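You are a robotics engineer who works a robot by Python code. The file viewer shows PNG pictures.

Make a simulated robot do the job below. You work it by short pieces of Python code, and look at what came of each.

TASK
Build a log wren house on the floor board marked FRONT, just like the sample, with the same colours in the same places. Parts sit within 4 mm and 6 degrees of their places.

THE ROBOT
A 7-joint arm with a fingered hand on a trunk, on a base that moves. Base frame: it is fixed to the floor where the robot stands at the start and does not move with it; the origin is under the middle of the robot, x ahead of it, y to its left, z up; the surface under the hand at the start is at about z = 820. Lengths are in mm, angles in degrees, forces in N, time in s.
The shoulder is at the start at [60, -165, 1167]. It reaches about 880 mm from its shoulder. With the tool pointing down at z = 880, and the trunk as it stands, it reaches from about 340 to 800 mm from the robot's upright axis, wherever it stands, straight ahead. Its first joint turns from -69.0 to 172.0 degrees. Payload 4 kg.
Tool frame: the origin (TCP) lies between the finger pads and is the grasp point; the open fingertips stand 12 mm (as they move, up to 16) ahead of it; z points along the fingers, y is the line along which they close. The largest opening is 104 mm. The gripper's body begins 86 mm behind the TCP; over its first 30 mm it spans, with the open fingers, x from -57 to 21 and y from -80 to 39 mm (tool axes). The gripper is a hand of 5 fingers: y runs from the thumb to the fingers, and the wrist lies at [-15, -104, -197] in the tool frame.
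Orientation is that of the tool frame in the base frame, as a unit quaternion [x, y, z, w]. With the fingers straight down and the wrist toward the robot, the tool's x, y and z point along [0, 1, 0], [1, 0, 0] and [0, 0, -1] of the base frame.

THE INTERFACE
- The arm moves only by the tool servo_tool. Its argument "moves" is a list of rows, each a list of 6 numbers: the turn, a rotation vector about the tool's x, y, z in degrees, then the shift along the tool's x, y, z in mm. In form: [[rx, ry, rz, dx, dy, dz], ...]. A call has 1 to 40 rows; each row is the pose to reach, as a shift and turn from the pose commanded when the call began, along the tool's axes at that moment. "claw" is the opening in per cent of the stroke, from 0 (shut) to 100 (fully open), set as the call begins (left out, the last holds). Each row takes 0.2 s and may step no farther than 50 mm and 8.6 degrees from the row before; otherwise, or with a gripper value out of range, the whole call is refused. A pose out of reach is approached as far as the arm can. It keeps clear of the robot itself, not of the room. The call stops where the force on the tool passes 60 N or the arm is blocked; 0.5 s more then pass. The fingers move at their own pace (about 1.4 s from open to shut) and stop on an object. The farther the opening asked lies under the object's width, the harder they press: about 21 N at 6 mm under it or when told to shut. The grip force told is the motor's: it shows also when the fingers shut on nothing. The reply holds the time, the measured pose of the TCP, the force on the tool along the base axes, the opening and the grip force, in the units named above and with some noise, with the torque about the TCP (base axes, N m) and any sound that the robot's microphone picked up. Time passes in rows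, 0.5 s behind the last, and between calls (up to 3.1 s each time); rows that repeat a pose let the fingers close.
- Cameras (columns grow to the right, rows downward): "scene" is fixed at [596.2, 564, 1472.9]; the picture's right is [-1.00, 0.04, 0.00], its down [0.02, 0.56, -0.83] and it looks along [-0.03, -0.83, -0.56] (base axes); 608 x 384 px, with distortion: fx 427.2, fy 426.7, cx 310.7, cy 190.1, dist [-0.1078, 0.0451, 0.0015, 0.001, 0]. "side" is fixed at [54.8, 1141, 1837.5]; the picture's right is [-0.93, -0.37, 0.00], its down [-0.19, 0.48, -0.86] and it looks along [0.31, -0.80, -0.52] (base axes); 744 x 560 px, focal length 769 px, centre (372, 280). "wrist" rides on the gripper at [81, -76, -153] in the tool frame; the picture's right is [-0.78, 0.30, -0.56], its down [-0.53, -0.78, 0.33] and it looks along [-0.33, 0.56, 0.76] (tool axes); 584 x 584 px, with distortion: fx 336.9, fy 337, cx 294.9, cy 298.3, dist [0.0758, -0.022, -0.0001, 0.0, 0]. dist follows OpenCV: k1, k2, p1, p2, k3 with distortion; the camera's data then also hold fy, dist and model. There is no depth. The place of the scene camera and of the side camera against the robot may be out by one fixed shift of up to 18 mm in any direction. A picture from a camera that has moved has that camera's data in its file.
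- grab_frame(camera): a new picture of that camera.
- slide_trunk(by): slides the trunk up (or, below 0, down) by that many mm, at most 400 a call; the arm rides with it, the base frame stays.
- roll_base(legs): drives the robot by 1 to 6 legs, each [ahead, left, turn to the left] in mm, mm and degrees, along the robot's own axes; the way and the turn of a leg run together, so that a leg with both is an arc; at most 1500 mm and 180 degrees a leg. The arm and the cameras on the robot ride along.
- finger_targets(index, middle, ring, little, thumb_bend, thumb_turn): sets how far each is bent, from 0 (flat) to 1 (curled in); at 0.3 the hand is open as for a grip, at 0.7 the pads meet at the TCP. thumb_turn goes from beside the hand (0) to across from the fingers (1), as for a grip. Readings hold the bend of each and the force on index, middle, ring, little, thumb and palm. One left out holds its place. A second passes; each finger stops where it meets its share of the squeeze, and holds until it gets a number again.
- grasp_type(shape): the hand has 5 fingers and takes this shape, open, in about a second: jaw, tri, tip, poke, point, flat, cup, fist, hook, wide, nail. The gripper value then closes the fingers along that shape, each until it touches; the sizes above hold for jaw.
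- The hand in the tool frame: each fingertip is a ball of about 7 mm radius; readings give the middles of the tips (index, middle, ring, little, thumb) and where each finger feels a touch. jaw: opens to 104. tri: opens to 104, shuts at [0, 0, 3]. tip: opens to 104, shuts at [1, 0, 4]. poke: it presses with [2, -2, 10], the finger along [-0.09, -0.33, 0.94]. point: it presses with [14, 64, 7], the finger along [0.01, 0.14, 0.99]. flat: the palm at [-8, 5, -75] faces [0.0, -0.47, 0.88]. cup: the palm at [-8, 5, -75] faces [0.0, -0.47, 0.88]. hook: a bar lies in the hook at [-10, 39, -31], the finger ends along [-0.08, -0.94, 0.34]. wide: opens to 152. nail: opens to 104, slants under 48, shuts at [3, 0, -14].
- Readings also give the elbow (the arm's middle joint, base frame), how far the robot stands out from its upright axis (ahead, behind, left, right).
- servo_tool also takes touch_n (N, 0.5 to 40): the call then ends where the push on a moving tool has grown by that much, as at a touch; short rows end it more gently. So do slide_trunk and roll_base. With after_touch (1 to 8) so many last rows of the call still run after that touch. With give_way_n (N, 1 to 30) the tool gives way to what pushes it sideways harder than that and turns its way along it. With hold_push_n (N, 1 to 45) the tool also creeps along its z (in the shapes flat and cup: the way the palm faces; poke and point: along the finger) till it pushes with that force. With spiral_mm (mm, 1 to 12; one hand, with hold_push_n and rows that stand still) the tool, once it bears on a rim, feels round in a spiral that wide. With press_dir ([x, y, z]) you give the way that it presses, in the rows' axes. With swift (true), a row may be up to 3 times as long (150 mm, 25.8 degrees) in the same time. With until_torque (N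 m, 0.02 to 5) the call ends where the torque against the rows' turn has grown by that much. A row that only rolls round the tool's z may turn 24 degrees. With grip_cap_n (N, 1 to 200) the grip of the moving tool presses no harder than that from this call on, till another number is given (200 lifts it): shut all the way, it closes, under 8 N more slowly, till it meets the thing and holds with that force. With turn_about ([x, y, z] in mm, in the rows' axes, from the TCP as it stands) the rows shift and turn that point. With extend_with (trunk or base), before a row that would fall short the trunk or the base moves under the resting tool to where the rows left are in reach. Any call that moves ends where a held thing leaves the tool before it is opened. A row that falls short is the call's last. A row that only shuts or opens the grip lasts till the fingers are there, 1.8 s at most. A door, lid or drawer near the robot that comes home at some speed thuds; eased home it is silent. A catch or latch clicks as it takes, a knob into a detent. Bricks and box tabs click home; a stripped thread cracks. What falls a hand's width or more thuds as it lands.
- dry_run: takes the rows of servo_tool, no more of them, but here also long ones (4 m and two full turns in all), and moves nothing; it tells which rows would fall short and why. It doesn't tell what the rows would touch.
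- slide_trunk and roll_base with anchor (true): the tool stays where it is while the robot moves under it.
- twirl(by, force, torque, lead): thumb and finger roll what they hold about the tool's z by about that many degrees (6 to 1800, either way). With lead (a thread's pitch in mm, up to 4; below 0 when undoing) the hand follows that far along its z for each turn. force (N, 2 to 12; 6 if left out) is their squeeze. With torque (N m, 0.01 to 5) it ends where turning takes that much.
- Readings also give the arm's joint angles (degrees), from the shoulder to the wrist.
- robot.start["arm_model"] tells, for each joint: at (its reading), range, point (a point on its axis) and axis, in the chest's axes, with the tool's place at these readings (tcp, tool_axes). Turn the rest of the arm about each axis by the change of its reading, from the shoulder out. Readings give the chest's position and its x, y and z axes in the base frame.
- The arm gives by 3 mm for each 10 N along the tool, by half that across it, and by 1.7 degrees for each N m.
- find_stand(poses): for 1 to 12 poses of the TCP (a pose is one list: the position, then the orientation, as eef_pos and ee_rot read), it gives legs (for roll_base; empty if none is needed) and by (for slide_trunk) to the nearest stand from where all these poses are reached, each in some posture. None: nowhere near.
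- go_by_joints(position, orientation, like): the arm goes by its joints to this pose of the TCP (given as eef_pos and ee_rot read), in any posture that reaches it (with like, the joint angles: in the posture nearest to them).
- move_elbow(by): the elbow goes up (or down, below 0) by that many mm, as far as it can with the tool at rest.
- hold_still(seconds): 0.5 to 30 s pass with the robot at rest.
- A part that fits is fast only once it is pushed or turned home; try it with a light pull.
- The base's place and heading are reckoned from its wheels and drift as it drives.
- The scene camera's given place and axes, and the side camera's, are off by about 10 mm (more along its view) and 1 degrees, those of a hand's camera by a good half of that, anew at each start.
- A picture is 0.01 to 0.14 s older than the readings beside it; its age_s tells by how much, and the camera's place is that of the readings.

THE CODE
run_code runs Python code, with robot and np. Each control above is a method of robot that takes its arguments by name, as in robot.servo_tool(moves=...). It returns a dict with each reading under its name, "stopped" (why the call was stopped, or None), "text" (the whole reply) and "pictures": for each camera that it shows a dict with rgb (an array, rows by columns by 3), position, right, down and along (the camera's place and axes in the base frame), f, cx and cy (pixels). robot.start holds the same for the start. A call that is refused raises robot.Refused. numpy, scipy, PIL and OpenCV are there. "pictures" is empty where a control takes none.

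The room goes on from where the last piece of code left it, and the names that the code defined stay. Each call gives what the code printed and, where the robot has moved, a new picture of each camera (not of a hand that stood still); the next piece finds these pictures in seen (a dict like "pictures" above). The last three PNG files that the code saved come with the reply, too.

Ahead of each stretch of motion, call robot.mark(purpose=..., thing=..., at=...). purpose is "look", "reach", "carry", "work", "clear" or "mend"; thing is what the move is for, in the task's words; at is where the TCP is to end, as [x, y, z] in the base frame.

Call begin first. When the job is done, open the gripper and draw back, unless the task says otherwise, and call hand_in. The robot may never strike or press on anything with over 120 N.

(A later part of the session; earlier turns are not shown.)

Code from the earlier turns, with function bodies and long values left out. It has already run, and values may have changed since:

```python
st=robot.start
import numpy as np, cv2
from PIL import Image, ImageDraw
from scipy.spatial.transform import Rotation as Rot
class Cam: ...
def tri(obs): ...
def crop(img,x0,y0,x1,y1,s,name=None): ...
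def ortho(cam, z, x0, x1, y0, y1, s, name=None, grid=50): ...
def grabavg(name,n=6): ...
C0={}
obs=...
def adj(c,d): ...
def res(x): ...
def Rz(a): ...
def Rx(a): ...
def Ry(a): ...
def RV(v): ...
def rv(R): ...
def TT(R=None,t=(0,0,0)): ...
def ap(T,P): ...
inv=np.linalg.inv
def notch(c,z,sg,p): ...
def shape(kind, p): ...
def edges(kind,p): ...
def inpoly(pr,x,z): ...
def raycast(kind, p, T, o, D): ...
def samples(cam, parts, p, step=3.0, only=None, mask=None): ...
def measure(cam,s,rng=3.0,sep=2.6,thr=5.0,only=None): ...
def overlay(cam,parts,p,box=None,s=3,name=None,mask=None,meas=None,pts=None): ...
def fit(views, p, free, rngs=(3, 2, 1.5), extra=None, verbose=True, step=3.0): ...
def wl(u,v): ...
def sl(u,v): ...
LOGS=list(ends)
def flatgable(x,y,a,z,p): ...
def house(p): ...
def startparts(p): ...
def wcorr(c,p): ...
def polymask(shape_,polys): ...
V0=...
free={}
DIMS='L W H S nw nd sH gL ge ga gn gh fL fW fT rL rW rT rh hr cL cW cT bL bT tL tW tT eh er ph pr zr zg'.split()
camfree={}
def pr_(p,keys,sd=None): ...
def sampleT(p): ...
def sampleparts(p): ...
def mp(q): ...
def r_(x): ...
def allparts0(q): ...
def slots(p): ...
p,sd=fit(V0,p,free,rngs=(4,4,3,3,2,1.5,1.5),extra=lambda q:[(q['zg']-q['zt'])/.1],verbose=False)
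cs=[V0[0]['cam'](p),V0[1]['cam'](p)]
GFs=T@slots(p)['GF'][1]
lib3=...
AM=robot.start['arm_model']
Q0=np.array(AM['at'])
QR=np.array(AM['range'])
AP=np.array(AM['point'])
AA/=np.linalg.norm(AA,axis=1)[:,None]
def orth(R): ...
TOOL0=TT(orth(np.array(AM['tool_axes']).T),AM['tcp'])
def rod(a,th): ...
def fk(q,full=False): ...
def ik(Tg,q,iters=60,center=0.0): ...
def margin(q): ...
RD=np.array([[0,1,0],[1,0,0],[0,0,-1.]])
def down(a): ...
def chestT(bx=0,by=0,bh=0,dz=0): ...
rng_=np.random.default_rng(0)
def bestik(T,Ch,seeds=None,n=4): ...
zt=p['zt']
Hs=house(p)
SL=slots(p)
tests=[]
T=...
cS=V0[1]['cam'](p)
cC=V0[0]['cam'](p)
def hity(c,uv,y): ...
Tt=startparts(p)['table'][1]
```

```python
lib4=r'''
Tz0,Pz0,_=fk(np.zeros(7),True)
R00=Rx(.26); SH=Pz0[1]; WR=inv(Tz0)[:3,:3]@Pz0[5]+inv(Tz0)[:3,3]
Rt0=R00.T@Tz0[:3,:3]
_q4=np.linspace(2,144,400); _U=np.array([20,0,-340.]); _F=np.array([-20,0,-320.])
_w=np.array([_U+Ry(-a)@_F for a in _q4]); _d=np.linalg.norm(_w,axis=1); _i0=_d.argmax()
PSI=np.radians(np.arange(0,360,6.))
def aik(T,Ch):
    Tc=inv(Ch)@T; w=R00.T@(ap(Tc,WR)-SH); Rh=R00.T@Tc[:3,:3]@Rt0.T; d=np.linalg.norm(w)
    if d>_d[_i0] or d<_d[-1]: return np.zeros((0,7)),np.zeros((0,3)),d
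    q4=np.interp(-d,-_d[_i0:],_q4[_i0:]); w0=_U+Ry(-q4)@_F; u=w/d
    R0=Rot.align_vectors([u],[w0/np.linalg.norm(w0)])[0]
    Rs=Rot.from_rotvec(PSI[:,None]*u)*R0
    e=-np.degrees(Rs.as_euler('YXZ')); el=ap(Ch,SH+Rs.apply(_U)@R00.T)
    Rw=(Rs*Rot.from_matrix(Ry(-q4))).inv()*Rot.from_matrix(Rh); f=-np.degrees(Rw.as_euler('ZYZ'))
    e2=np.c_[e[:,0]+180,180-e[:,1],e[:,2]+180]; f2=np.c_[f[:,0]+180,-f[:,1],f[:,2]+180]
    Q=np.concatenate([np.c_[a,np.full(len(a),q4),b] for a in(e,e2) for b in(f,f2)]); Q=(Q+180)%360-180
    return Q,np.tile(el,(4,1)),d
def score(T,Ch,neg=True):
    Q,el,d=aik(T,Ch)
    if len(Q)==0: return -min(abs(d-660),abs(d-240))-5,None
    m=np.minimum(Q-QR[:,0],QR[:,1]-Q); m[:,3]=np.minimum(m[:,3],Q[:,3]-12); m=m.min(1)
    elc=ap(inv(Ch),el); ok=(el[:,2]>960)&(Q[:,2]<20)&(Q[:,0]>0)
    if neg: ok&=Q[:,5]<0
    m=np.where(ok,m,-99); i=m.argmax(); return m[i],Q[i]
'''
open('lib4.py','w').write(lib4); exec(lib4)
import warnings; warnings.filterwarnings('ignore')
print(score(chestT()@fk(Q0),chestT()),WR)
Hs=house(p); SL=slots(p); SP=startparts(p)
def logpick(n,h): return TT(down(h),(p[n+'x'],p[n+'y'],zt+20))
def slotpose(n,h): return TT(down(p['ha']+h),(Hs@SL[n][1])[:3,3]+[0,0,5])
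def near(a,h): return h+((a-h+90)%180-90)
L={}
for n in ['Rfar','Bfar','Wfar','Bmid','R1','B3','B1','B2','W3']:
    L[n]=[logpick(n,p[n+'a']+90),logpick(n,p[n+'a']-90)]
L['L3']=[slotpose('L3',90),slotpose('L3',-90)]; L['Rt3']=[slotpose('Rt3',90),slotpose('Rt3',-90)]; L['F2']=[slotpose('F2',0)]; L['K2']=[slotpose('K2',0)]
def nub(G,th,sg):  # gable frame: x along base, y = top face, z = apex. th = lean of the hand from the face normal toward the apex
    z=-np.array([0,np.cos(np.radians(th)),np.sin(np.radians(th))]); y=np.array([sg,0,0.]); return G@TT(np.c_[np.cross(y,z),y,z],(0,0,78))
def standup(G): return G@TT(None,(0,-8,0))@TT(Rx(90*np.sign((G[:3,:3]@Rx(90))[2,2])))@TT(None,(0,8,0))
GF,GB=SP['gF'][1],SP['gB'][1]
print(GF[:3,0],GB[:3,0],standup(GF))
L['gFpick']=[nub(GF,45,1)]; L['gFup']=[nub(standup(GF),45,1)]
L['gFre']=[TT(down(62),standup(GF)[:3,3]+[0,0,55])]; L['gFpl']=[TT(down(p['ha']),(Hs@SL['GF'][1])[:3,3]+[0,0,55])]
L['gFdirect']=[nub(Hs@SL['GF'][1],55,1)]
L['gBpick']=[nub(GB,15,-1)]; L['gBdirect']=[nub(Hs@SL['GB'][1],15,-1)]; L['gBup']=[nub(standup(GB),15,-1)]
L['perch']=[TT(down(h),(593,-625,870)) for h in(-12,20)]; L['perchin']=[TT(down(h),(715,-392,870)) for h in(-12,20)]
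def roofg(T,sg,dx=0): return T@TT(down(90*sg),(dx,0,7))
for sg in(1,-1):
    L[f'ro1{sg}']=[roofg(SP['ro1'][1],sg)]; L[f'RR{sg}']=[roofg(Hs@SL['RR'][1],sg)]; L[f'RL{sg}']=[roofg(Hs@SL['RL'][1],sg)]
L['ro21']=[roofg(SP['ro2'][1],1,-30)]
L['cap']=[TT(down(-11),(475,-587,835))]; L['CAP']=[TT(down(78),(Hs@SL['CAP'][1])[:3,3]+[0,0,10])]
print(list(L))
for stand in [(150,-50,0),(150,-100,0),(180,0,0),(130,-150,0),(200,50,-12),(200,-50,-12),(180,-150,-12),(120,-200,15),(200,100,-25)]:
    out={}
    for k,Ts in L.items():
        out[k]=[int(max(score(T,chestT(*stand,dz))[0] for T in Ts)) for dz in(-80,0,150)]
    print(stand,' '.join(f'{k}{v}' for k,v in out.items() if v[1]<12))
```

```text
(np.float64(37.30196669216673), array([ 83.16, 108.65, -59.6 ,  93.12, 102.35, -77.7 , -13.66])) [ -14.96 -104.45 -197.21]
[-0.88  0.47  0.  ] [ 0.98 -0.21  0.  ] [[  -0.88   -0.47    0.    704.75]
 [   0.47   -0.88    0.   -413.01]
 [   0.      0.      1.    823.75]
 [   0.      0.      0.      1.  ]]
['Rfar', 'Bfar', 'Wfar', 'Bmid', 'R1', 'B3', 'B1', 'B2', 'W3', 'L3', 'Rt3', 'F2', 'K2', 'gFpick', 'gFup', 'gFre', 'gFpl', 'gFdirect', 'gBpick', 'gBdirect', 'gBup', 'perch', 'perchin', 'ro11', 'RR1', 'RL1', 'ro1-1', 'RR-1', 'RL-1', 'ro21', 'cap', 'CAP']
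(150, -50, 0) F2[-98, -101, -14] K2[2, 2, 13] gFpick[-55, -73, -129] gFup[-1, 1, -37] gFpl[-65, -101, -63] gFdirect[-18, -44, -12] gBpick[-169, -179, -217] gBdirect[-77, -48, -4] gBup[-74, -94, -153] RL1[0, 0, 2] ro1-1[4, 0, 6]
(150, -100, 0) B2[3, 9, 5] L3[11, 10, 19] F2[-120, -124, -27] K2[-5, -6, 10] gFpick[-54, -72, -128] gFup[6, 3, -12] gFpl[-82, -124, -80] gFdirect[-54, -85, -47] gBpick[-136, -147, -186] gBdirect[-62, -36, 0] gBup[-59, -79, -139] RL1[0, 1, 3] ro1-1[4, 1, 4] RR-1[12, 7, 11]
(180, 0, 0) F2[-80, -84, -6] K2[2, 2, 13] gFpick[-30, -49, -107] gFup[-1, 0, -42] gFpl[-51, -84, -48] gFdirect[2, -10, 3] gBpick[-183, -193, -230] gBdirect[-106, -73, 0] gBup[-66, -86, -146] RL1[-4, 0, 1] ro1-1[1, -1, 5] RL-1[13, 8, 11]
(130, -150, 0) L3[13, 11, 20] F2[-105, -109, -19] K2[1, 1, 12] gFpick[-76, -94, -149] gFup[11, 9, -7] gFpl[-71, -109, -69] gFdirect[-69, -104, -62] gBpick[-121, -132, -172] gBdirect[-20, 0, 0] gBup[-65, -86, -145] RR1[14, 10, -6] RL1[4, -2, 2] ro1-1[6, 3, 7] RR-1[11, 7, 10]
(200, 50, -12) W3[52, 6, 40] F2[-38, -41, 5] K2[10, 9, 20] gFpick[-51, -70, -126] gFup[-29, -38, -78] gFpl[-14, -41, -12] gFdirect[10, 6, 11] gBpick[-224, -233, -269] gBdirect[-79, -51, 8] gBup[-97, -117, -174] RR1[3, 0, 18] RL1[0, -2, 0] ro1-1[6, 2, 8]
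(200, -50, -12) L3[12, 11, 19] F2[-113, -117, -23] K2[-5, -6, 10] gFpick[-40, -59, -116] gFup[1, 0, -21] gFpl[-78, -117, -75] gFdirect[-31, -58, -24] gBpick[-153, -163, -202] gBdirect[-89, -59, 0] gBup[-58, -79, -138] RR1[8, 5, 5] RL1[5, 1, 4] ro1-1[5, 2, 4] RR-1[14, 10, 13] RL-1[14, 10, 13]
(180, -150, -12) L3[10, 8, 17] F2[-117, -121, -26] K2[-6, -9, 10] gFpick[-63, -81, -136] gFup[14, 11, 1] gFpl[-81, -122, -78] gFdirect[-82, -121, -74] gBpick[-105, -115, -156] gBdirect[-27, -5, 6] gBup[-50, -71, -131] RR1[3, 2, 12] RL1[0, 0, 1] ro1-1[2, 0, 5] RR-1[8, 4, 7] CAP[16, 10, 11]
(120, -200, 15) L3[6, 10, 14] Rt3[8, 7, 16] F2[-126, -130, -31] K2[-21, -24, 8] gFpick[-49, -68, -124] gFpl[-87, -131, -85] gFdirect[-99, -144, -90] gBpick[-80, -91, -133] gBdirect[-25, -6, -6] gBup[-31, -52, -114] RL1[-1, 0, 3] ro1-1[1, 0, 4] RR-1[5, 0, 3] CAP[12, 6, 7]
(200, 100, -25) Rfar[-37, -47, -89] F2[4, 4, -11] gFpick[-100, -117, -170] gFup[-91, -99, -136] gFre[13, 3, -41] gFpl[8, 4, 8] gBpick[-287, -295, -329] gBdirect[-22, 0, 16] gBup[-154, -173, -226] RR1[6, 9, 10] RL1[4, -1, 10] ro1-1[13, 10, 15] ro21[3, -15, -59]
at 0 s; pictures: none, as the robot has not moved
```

```python
lib5=r'''
LOG=[]; STATE={}
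def poseof(r): return TT(Rot.from_quat(r['ee_rot']).as_matrix(),r['eef_pos'])
def lerp(A,B,s):
    return TT(A[:3,:3]@RV(rv(A[:3,:3].T@B[:3,:3])*s),A[:3,3]*(1-s)+B[:3,3]*s)
def plen(A,B): return max(np.linalg.norm(A[:3,3]-B[:3,3]),5.6*np.linalg.norm(rv(A[:3,:3].T@B[:3,:3])))
def up(T,d): 
    T=T.copy(); T[:3,3]+=d if np.ndim(d) else np.array([0,0,d]); return T
def dense(W,r=40):
    r=np.broadcast_to(r,(max(len(W)-2,1),)); out=[W[0]]; cur=W[0]
    for i in range(1,len(W)-1):
        la,lb=plen(W[i-1],W[i]),plen(W[i],W[i+1])
        a=lerp(W[i],W[i-1],min(r[i-1]/max(la,1e-6),.5 if i>1 else .9)); b=lerp(W[i],W[i+1],min(r[i-1]/max(lb,1e-6),.5 if i<len(W)-2 else .9))
        out+=[lerp(cur,a,s) for s in np.linspace(0,1,12)[1:]]
        out+=[lerp(lerp(a,W[i],s),lerp(W[i],b,s),s) for s in np.linspace(0,1,14)[1:]]; cur=b
    out+=[lerp(cur,W[-1],s) for s in np.linspace(0,1,12)[1:]]
    return out
def timed(D,vmax=44,acc=14,dec=None):
    dec=dec or acc
    s=np.r_[0,np.cumsum([plen(a,b) for a,b in zip(D[:-1],D[1:])])]; n=1
    while True:
        i=np.arange(n); v=np.minimum(vmax,np.minimum(acc*(i+.6),dec*(n-i-.4)))
        if v.sum()>=s[-1]: break
        n+=1
    u=np.cumsum(v)/v.sum()*s[-1]; out=[]
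    for x in u:
        k=min(max(np.searchsorted(s,x),1),len(D)-1); out.append(lerp(D[k-1],D[k],np.clip((x-s[k-1])/max(s[k]-s[k-1],1e-9),0,1)))
    return out
def torows(T0,Ps):
    Ti=inv(T0); return [[round(float(v),3) for v in np.r_[rv((Ti@P)[:3,:3]),(Ti@P)[:3,3]]] for P in Ps]
def plan(W,r=40,vmax=44,acc=14,dec=None,T0=None):
    T0=STATE['T'] if T0 is None else T0; return timed(dense([T0]+list(W),r),vmax,acc,dec)
def note(r,tag='',show=True):
    STATE['T']=poseof(r); STATE['r']=r; LOG.append((tag,r))
    if show:
        print(f"[{tag}] t={r['clock']} pos={r['eef_pos']} F={r['ft_force']} gap={r['finger_gap']} grip={r['finger_force']} ff={r['finger forces']} q={np.round(r['joint angles']).astype(int).tolist()} stop={r['stopped']}")
        known=('clock','eef_pos','ee_rot','ft_force','moment','finger_gap','finger_force','shape','bend','finger forces','fingertips','joint angles','elbow','trunk travel','robot x','stands out','chest ')
        ex=[l for l in r['text'].splitlines() if not l.startswith(known)]
        if ex: print('    ',ex)
    return r
def run(Ps,tag='',**kw):
    return note(robot.servo_tool(moves=torows(STATE['T'],Ps),**kw),tag)
def dry(Ps):
    return robot.dry_run(moves=torows(STATE['T'],Ps))['text']
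def mark(purpose,thing,T): robot.mark(purpose=purpose,thing=thing,at=[round(float(v),1) for v in (T[:3,3] if np.ndim(T)==2 else T)])
def grab(name='wrist',n=4):
    rs=[robot.grab_frame(camera=name)['pictures'][name] for i in range(n)]
    q=dict(rs[-1]); q['rgb']=np.mean([r['rgb'] for r in rs],0).astype(np.float32); return Cam(q)
def pct(mm): return float(np.clip(mm/104*100,0,100))
def diff(A,B):
    return (A[:3,3]-B[:3,3]).round(2),rv(A[:3,:3]@B[:3,:3].T).round(2)
'''
open('lib5.py','w').write(lib5); exec(lib5)
note(st,'start')
def pickpose(n,h,dx=6,dz=10.5):
    a=p[n+'a']+90; a=a+180*round((h-a)/180)
    return TT(down(a),(p[n+'x'],p[n+'y'],p['zt']+15+dz))@TT(None,(dx,0,0))
Tg=pickpose('B2',-12); Th=up(Tg,42)
Ps=plan([up(Th,60),Th],r=70)
print(len(Ps),dry(Ps))
mark('reach','brown log',Tg)
r=run(Ps,'hover B2',claw=pct(32)); print(diff(STATE['T'],Th)); print(r['text'])
cw=grab(); print(cw.t,r['pictures']['wrist']['position'])
overlay(wcorr(cw,p),startparts(p),p,None,2.4,'a.png',pts=ap(STATE['T'],r['fingertips']))
```

```text
[start] t=0.0 pos=[353.0, -576.0, 1113.7] F=[-1.0, 0.9, 0.8] gap=103.3 grip=0.0 ff=[0.0, 0.0, 0.0, 0.1, 0.1, 0.0] q=[66, 113, -52, 93, 110, -70, -16] stop=None
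9 every row is in reach
fingertips at the last pose, as now bent (base frame): [[328.0, -582.0, 889.0], [326.0, -599.0, 888.0], [322.0, -616.0, 892.0], [317.0, -630.0, 911.0], [212.0, -565.0, 890.0]]
[hover B2] t=2.7 pos=[268.4, -577.4, 892.2] F=[0.1, 0.5, 0.6] gap=30.1 grip=0.0 ff=[0.0, 0.1, 0.0, 0.0, 0.1, 0.0] q=[70, 124, -96, 108, 103, -28, -13] stop=None
     ["joints allow a turn about the tool's z of: [0.0, -170.0]"]
(array([-1.77,  1.07,  0.89]), array([ 0.25,  0.06, -0.17]))
clock: 2.7
eef_pos: [268.4, -577.4, 892.2]
ee_rot: [0.775, 0.632, 0.001, -0.002]
ft_force: [0.1, 0.5, 0.6]
moment: [-0.01, 0.03, -0.03]
finger_gap: 30.1
finger_force: 0.0
shape: jaw
bend: [0.58, 0.57, 0.58, 0.58, 0.59, 1.0]
finger forces: [0.0, 0.1, 0.0, 0.0, 0.1, 0.0]
fingertips: [[5.7, 23.5, 3.9], [-10.9, 23.5, 4.1], [-27.4, 23.7, -0.3], [-43.5, 25.3, -11.8], [1.0, -24.1, 3.3]]
joint angles: [69.8, 124.4, -95.9, 107.8, 102.8, -28.5, -12.8]
elbow: [-106.3, -457.5, 1227.1]
joints allow a turn about the tool's z of: [0.0, -170.0]
trunk travel left (down, up): [-662.0, 248.0]
robot x, y, heading: [-4.1, 0.8, -0.1]
stands out: [328.0, 240.0, 240.0, 643.0]
chest position: [-0.1, -6.2, 1166.1]
chest axes: [[1.0, 0.0, 0.0002], [0.0, 1.0, 0.0044], [-0.0002, -0.0044, 1.0]]
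Traceback (most recent call last):
  File "code15", line 64, in <module>
    cw=grab(); print(cw.t,r['pictures']['wrist']['position'])
                          ~~~~~~~~~~~~~^^^^^^^^^
KeyError: 'wrist'
at 3 s; pictures: scene, wrist, side
```

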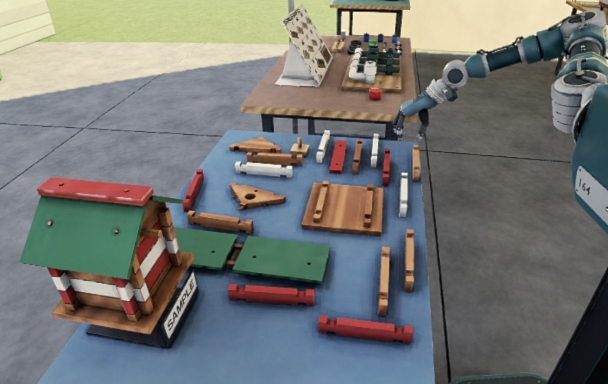

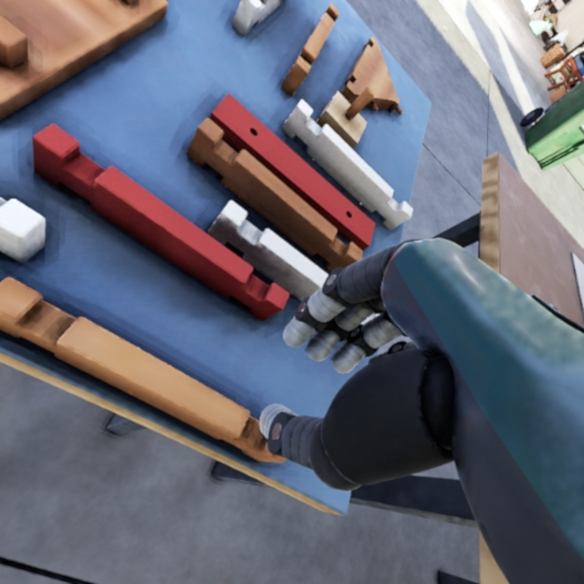

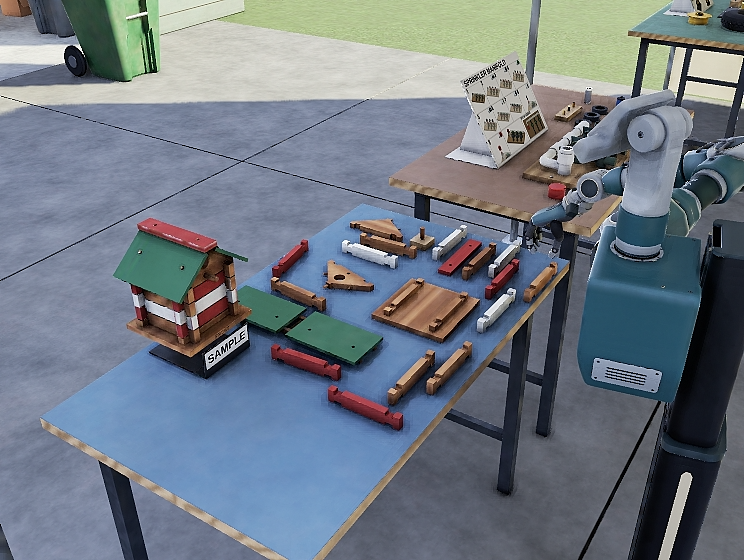

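```python
lib6=r'''
def handmask(cam,T,tips):
    m=np.zeros((584,584),np.uint8)
    cv2.fillPoly(m,[np.array([(378,290),(385,258),(408,233),(445,231),(584,315),(584,584),(474,584),(450,470),(400,470),(385,380)],np.int32)],1)
    def disc(P,r):
        P=ap(T,P); uv=cam.proj(P); rad=r*cam.fx/((P-cam.t)@cam.R)[2]
        return [uv+rad*np.array([np.cos(a),np.sin(a)]) for a in np.linspace(0,6.283,16)]
    def hull(pts): cv2.fillPoly(m,[cv2.convexHull(np.array(pts).round().astype(np.int32))],1)
    tips=np.array(tips,float)
    for i in range(4):
        t=tips[i]; mid=np.array([t[0],t[1]*.55+24,t[2]-32])
        hull(disc(t,9.5)+disc(mid,12.5)); hull(disc(mid,12.5)+[(400,250),(395,300)])
    t=tips[4]; mid=np.array([t[0],t[1]*.8-10,t[2]-32])
    hull(disc(t,10)+disc(mid,13)); hull(disc(mid,14)+disc(mid+[0,4,-22],21)+[(420,345),(455,350),(455,470)])
    return m>0
VIEWS={}
def snap(name,n=4):
    c=grab('wrist',n); T=STATE['T'].copy(); tips=STATE['r']['fingertips']
    v=dict(c=c,T=T,tips=tips,mask=handmask(wcorr(c,p),T,tips)); VIEWS[name]=v; return v
def show(v,parts,q,name='a.png',box=None,s=2.2,pts=None,cam=None):
    c=cam or wcorr(v['c'],q)
    return overlay(c,parts,q,box,s,name,mask=v['mask'],pts=list(ap(v['T'],v['tips']))+(list(pts) if pts is not None else []))
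'''
open('lib6.py','w').write(lib6); exec(lib6)
v1=snap('hB2')
print(inv(STATE['T'])@TT(v1['c'].R,v1['c'].t)); print(inv(poseof(st))@TT(C0['wrist'].R,C0['wrist'].t))
def vnoise(c,q,name):
    d=np.array([q.get(f'{name}_{j}',0.) for j in range(6)]); return adj(c,d)
def addnoise(free,p,name,a=.06,b=.3):
    for j in range(6): p.setdefault(f'{name}_{j}',0.); free[f'{name}_{j}']=(0,a if j<3 else b)
Vs=V0+[dict(cam=lambda q:vnoise(wcorr(v1['c'],q),q,'hB2'),parts=startparts,mask=v1['mask'],sig=1.0)]
addnoise(free,p,'hB2'); free.pop('P',None); free['ch']=(None,1); free['nw']=(None,1); free['nd']=(None,1); free['H']=(None,1); free['W']=(None,1); free['L']=(None,1)
p,sd=fit(Vs,p,free,rngs=(6,4,3,2,1.5),extra=lambda q:[(q['zg']-q['zt'])/.1])
pr_(p,[k for k in DIMS if k in free]+['ch','zt','B2x','B2y','B2a','hx','hy','ha']+[f'wrist{j}' for j in range(6)]+[f'hB2_{j}' for j in range(6)],sd)
show(v1,startparts(p),p,cam=Vs[-1]['cam'](p),box=(0,0,450,530),s=3)
im=v1['c'].img.copy(); im[v1['mask']]=im[v1['mask']]*.6+[100,0,0]; crop(im,200,200,584,584,2,'b.png')
```

```text
[[  -0.77   -0.54   -0.34   81.27]
 [   0.3    -0.78    0.56  -75.85]
 [  -0.56    0.33    0.76 -151.83]
 [   0.      0.      0.      1.  ]]
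[[  -0.78   -0.53   -0.34   81.91]
 [   0.29   -0.78    0.55  -75.07]
 [  -0.56    0.33    0.76 -152.2 ]
 [   0.      0.      0.      1.  ]]
rng 6 n 8651 med 0.205
rng 4 n 9112 med 0.198
rng 3 n 9486 med 0.197
rng 2 n 9489 med 0.19
rng 1.5 n 9447 med 0.187
L=167.49±0.16, W=16.05±0.06, H=30.18±0.12, nw=16.88±0.14, nd=7.61±0.12, ge=13.83±0.36, ga=37.99±0.25, gn=16.38±1.47, gh=80.66±0.32, fT=13.61±0.20, rW=111.98±0.54, rT=7.64±0.22, rh=10.38±0.54, hr=3.27±0.17, cT=11.95±0.20, tL=658.58±0.61, tW=1206.28±1.14, tT=28.75±0.48, eh=41.88±0.59, er=14.00±0.42, ph=13.03±0.63, pr=3.88±0.47, zr=835.29±1.52, zg=823.18±1.51, ch=0.02±0.09, zt=823.24±1.51, B2x=267.21±1.72, B2y=-584.74±1.41, B2a=-101.36±0.19, hx=482.54±1.43, hy=-319.15±1.33, ha=-11.67±0.18, wrist0=0.19±0.10, wrist1=0.06±0.08, wrist2=-0.56±0.13, wrist3=-1.44±1.55, wrist4=1.53±1.47, wrist5=0.54±1.54, hB2_0=0.09±0.04, hB2_1=0.02±0.03, hB2_2=-0.03±0.03, hB2_3=0.07±0.25, hB2_4=0.24±0.26, hB2_5=-0.01±0.21
at 3 s; pictures: a.png, b.png
```

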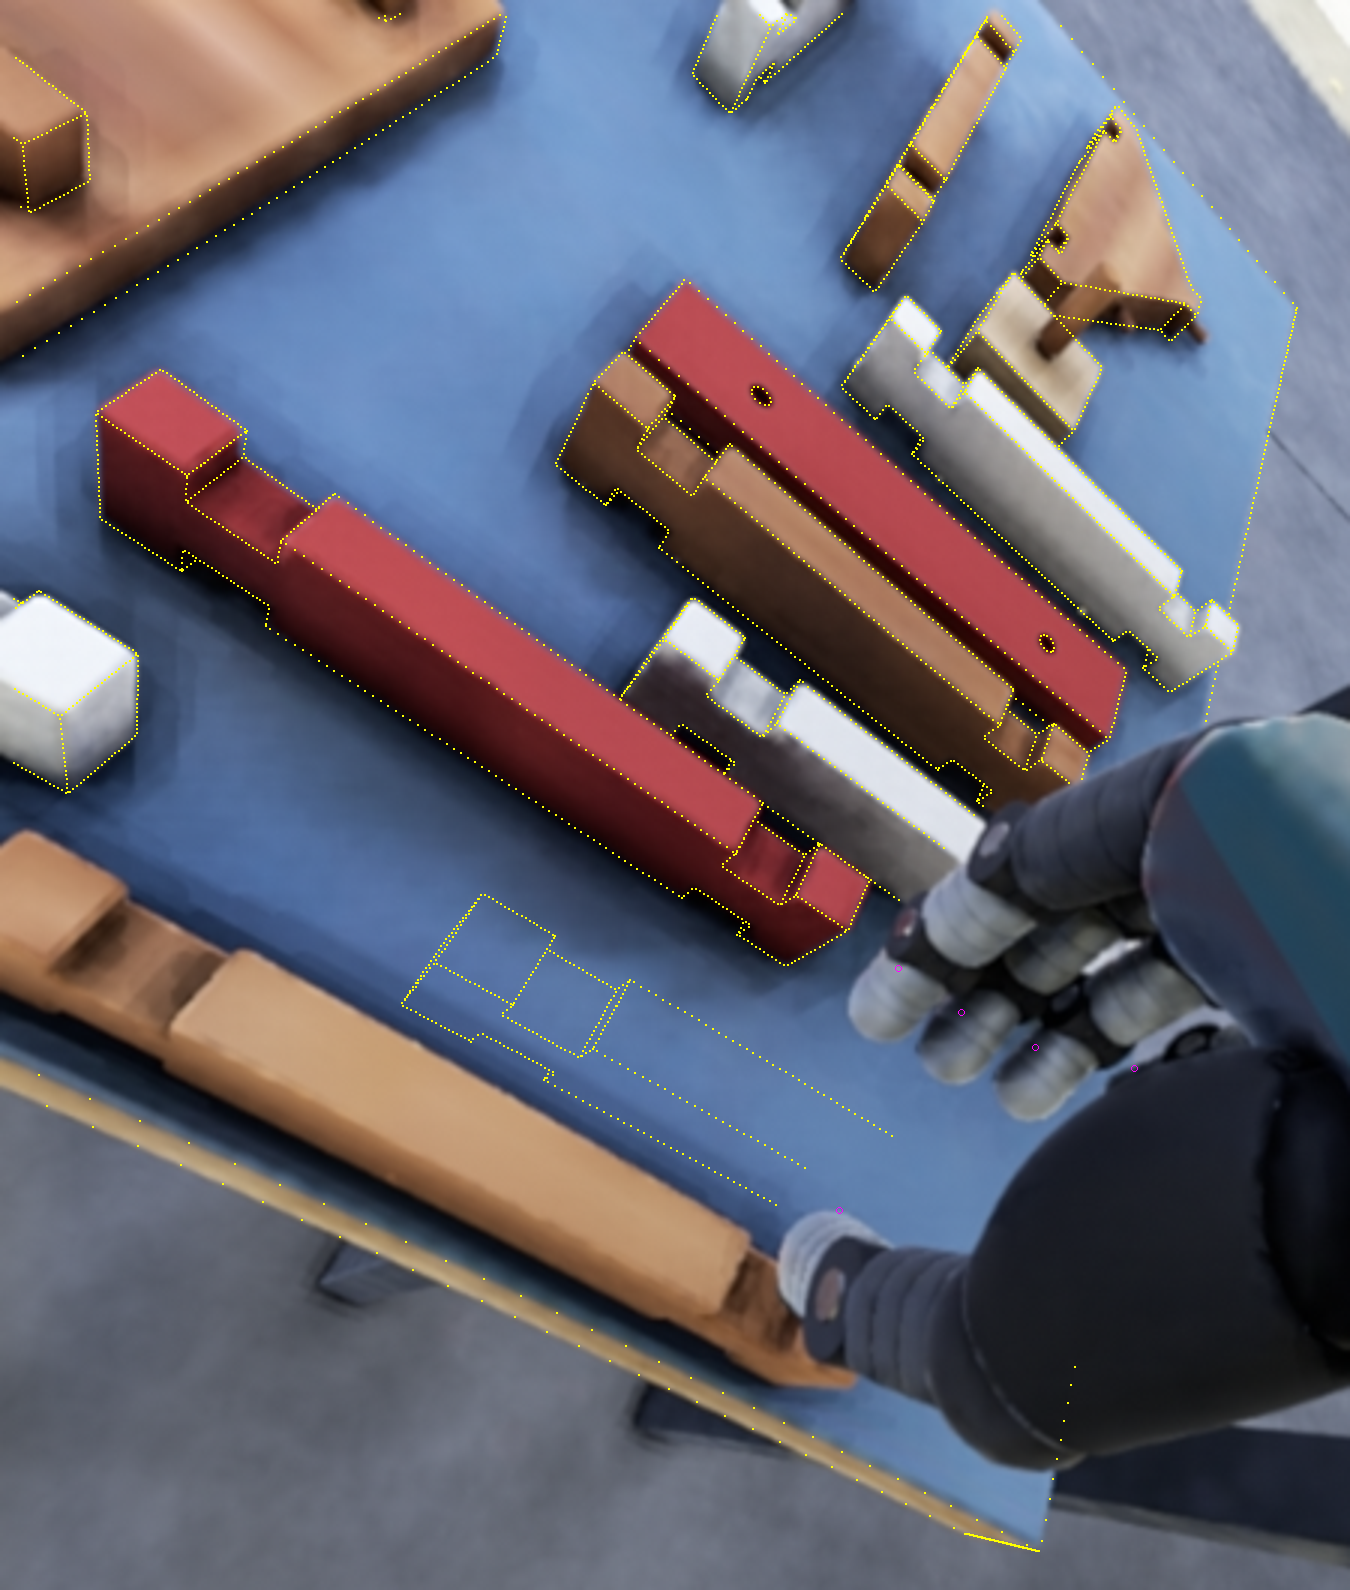

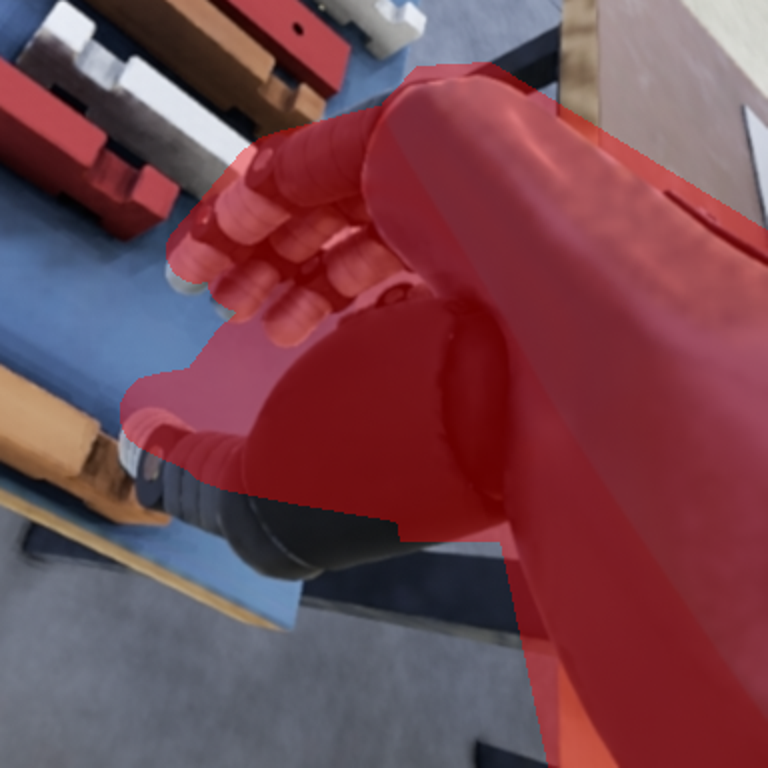

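```python
cs1=grab('scene',4); cd1=grab('side',4)
def pair(a,b,box,s,name):
    A=crop(a,*box,s); B=crop(b,*box,s); D=crop(np.abs(a-b)*3,*box,s)
    im=Image.new('RGB',(A.width*3,A.height)); im.paste(A,(0,0)); im.paste(B,(A.width,0)); im.paste(D,(2*A.width,0)); im.save(name)
pair(C0['scene'].img,cs1.img,(150,90,450,360),2,'a.png')
pair(C0['side'].img,cd1.img,(420,180,590,340),3.6,'b.png')
c=Vs[-1]['cam'](p)
for uv in [(28/3,832/3),(125/3,890/3),(245/3,950/3),(172/3,1022/3),(752/3,1238/3),(715/3,1312/3)]:
    print(c.hit(np.array(uv)-.5,p['zt']+30))
A=crop(C0['wrist'].img,280,230,420,370,5); B=crop(C0['wrist'].img,200,430,340,570,5); Cc=crop(v1['c'].img,250,280,420,450,4.1)
im=Image.new('RGB',(2100,700)); im.paste(A,(0,0)); im.paste(B,(700,0)); im.paste(Cc,(1400,0))
d=ImageDraw.Draw(im)
for (cam,T,tips,o,s,x0) in [(wcorr(C0['wrist'],p),poseof(st),st['fingertips'],(280,230),5,0),(wcorr(C0['wrist'],p),poseof(st),st['fingertips'],(200,430),5,700),(wcorr(v1['c'],p),v1['T'],v1['tips'],(250,280),4.1,1400)]:
    for P in ap(T,tips):
        u,v=(cam.proj(P)+.5-o)*s; rad=7*337/((P-cam.t)@cam.R)[2]*s
        if 0<u<700: d.ellipse([x0+u-rad,v-rad,x0+u+rad,v+rad],outline=(255,0,255))
im.save('c.png')
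```

```text
[ 275.33 -442.33  853.24]
[ 271.33 -456.26  853.24]
[ 267.86 -474.1   853.24]
[ 253.84 -469.94  853.24]
[ 243.62 -573.63  853.24]
[ 229.4  -569.18  853.24]
at 3 s; pictures: a.png, b.png
```

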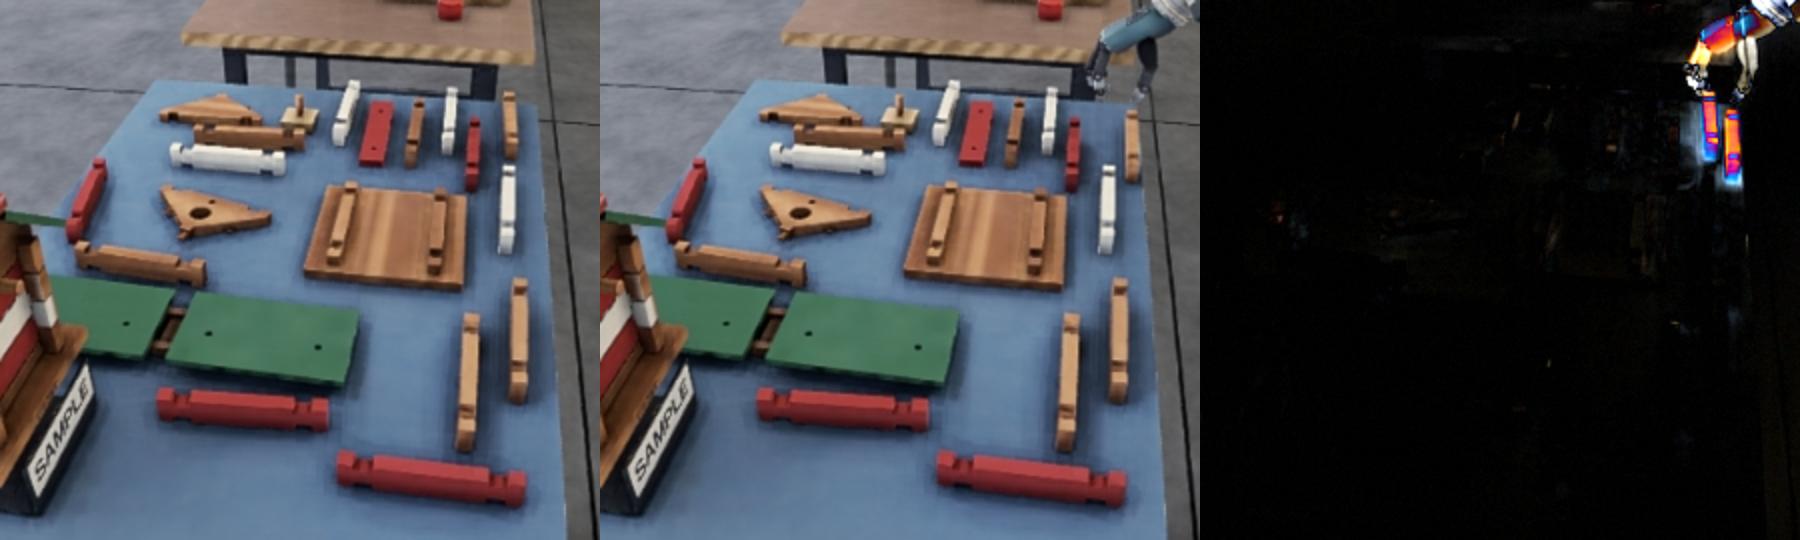

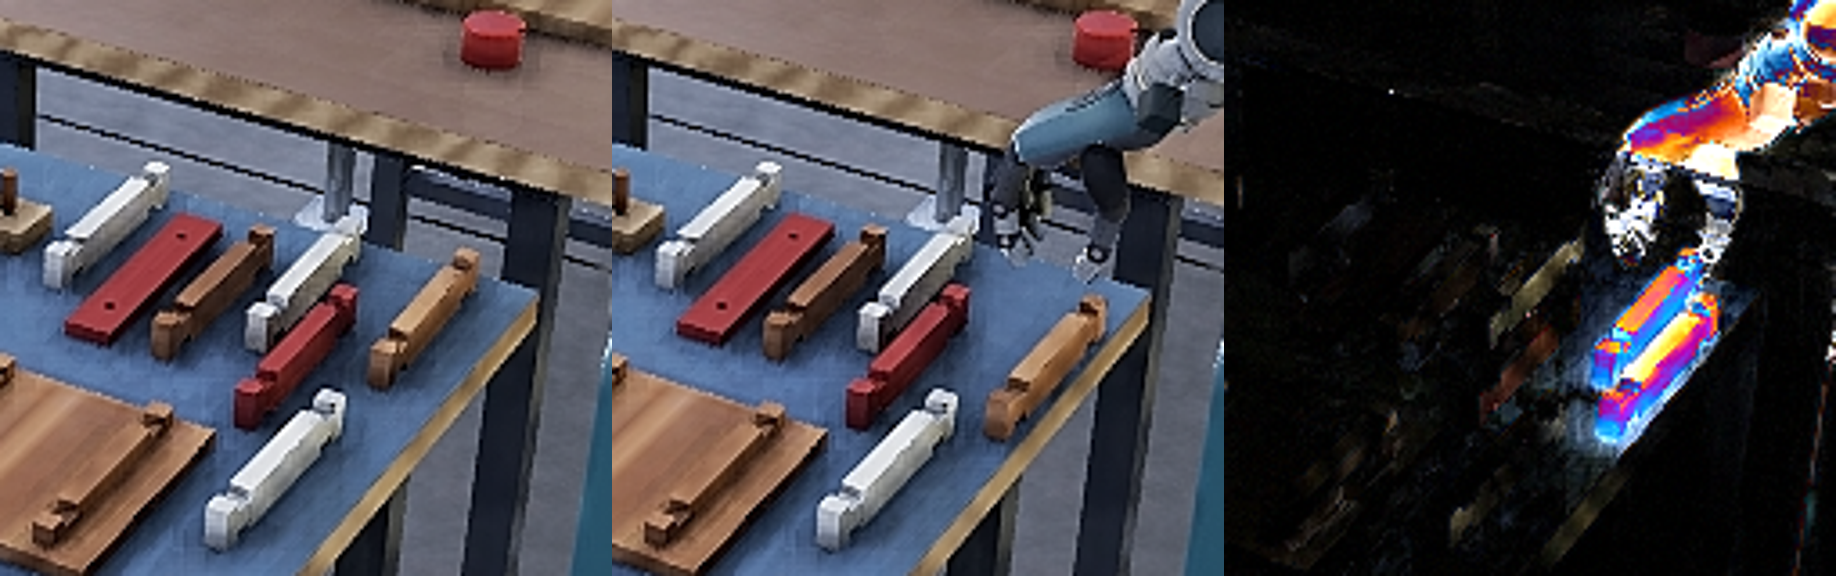

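View /workdir/runs/start0/c.png

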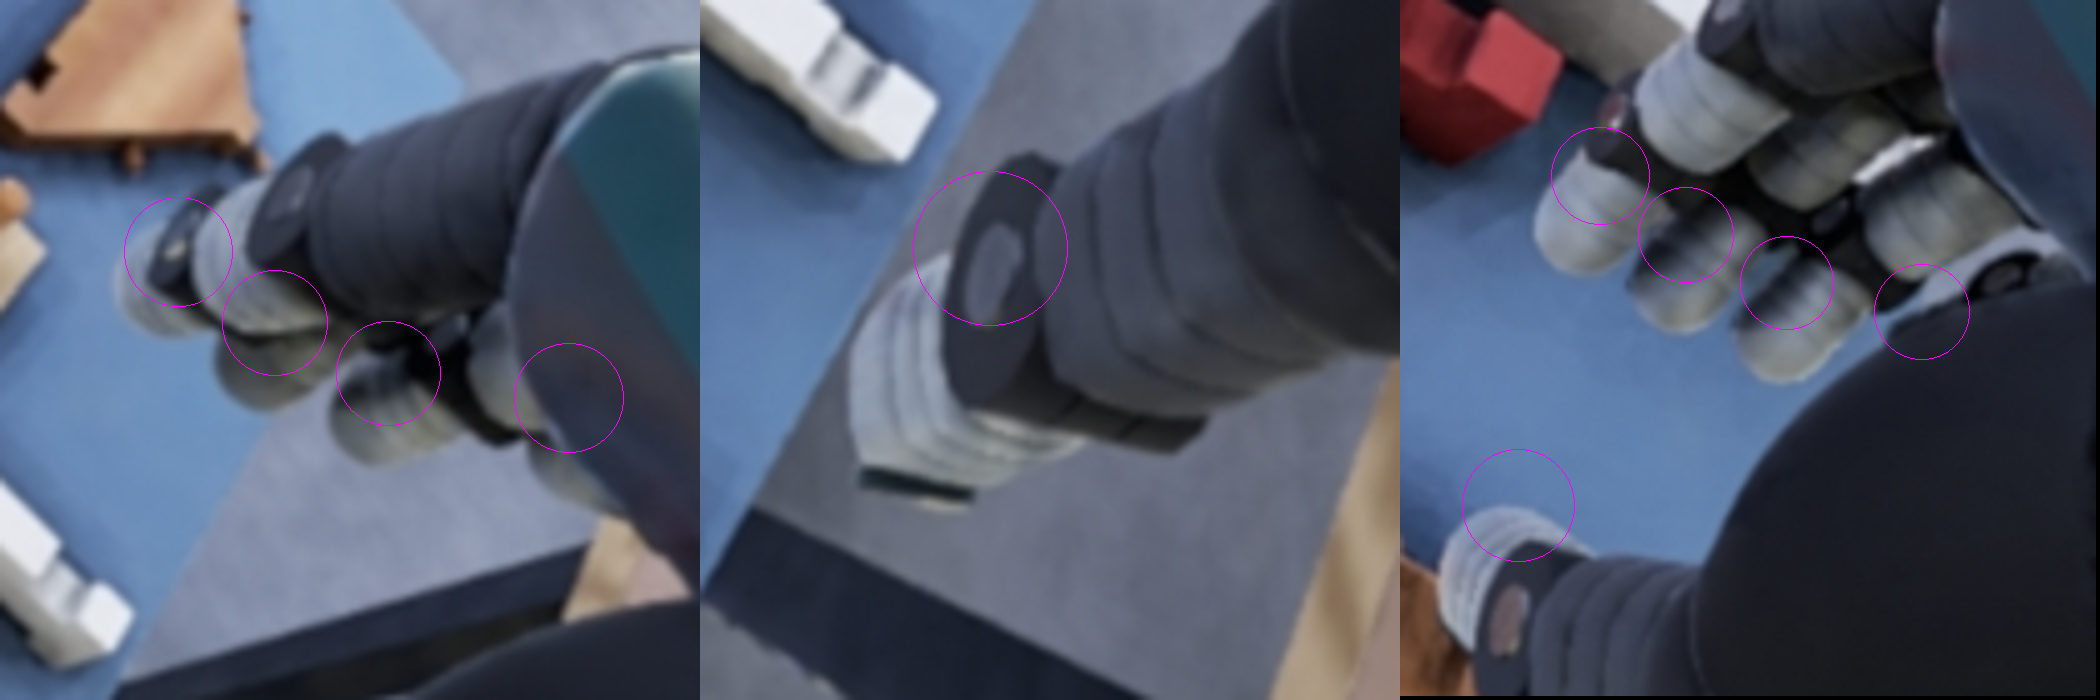

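```python
p.update(L=168,W=16,H=30,nw=17,nd=7.3,ch=0.05,fT=13,cT=12,rT=8,rW=112,ga=38)
for k in 'L W H nw nd ch cT rT rW ga'.split(): free.pop(k,None)
p.update(B2nx=248.7,B2ny=-521.7,B2na=-103.7)
def parts1(q):
    d=startparts(q); d['B2']=('log',TT(Rz(q['B2na']),(q['B2nx'],q['B2ny'],q['zt']+15))); return d
for k in 'xya': free['B2n'+k]=(None,8)
Vs=V0+[dict(cam=lambda q:vnoise(wcorr(v1['c'],q),q,'hB2'),parts=parts1,mask=v1['mask'],sig=1.0)]
tipobs=[(C0['wrist'],poseof(st),st['fingertips'],[(280+166/5,230+285/5),(280+267/5,230+360/5),(280+381/5,230+413/5),None,None]),
        (v1['c'],v1['T'],v1['tips'],[(250+184/4.1,280+226/4.1),(250+279/4.1,280+286/4.1),(250+382/4.1,280+335/4.1),None,(250+105/4.1,280+572/4.1)])]
def tipres(q,sig=3.):
    r=[]
    for c,T,tips,uvs in tipobs:
        cc=wcorr(c,q)
        for t,uv in zip(tips,uvs):
            if uv: r+=list((cc.proj(ap(T,t))+.5-uv)/sig)
    return r
ex0=lambda q:[(q['zg']-q['zt'])/.1]+tipres(q)
for j in (3,4,5): free[f'wrist{j}']=(0,4)
free['zt']=(820.5,3)
p,sd=fit(Vs,p,free,rngs=(6,4,3,2,1.5),extra=ex0)
pr_(p,['zt','B2nx','B2ny','B2na','hx','hy','ha']+[f'wrist{j}' for j in range(6)]+[f'hB2_{j}' for j in range(6)],sd); print(np.array(tipres(p,1)))
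show(v1,parts1(p),p,cam=Vs[-1]['cam'](p),box=(0,100,450,530),s=3)
def fixedcam(k,c,q): return adj(c,np.array([q[f'{k}{j}'] for j in range(6)]))
A=overlay(fixedcam('scene',cs1,p),{},p,(380,100,450,170),10,pts=ap(v1['T'],v1['tips'])); B=overlay(fixedcam('side',cd1,p),{},p,(510,200,580,270),10,pts=ap(v1['T'],v1['tips']))
A2=overlay(fixedcam('scene',C0['scene'],p),{},p,(350,10,420,80),10,pts=ap(poseof(st),st['fingertips'])); B2_=overlay(fixedcam('side',C0['side'],p),{},p,(480,115,550,185),10,pts=ap(poseof(st),st['fingertips']))
im=Image.new('RGB',(1400,1400)); im.paste(A,(0,0)); im.paste(B,(700,0)); im.paste(A2,(0,700)); im.paste(B2_,(700,700)); im.save('b.png')
```

```text
rng 6 n 9713 med 0.21
rng 4 n 9659 med 0.201
rng 3 n 9628 med 0.196
rng 2 n 9587 med 0.187
rng 1.5 n 9529 med 0.184
zt=824.11±1.19, B2nx=253.86±0.84, B2ny=-521.53±0.95, B2na=-103.16±0.16, hx=486.70±0.93, hy=-317.76±0.85, ha=-11.35±0.16, wrist0=0.34±0.09, wrist1=0.02±0.07, wrist2=-0.83±0.11, wrist3=-0.11±0.69, wrist4=-3.22±0.69, wrist5=2.47±1.43, hB2_0=0.13±0.04, hB2_1=0.02±0.03, hB2_2=-0.01±0.03, hB2_3=-0.05±0.22, hB2_4=0.42±0.25, hB2_5=0.02±0.20
[ 0.8   1.61  0.13  0.82  0.13  0.5   1.77 -2.99 -0.36 -3.19 -0.54 -3.24  0.02 -4.52]
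at 3 s; pictures: a.png, b.png
```

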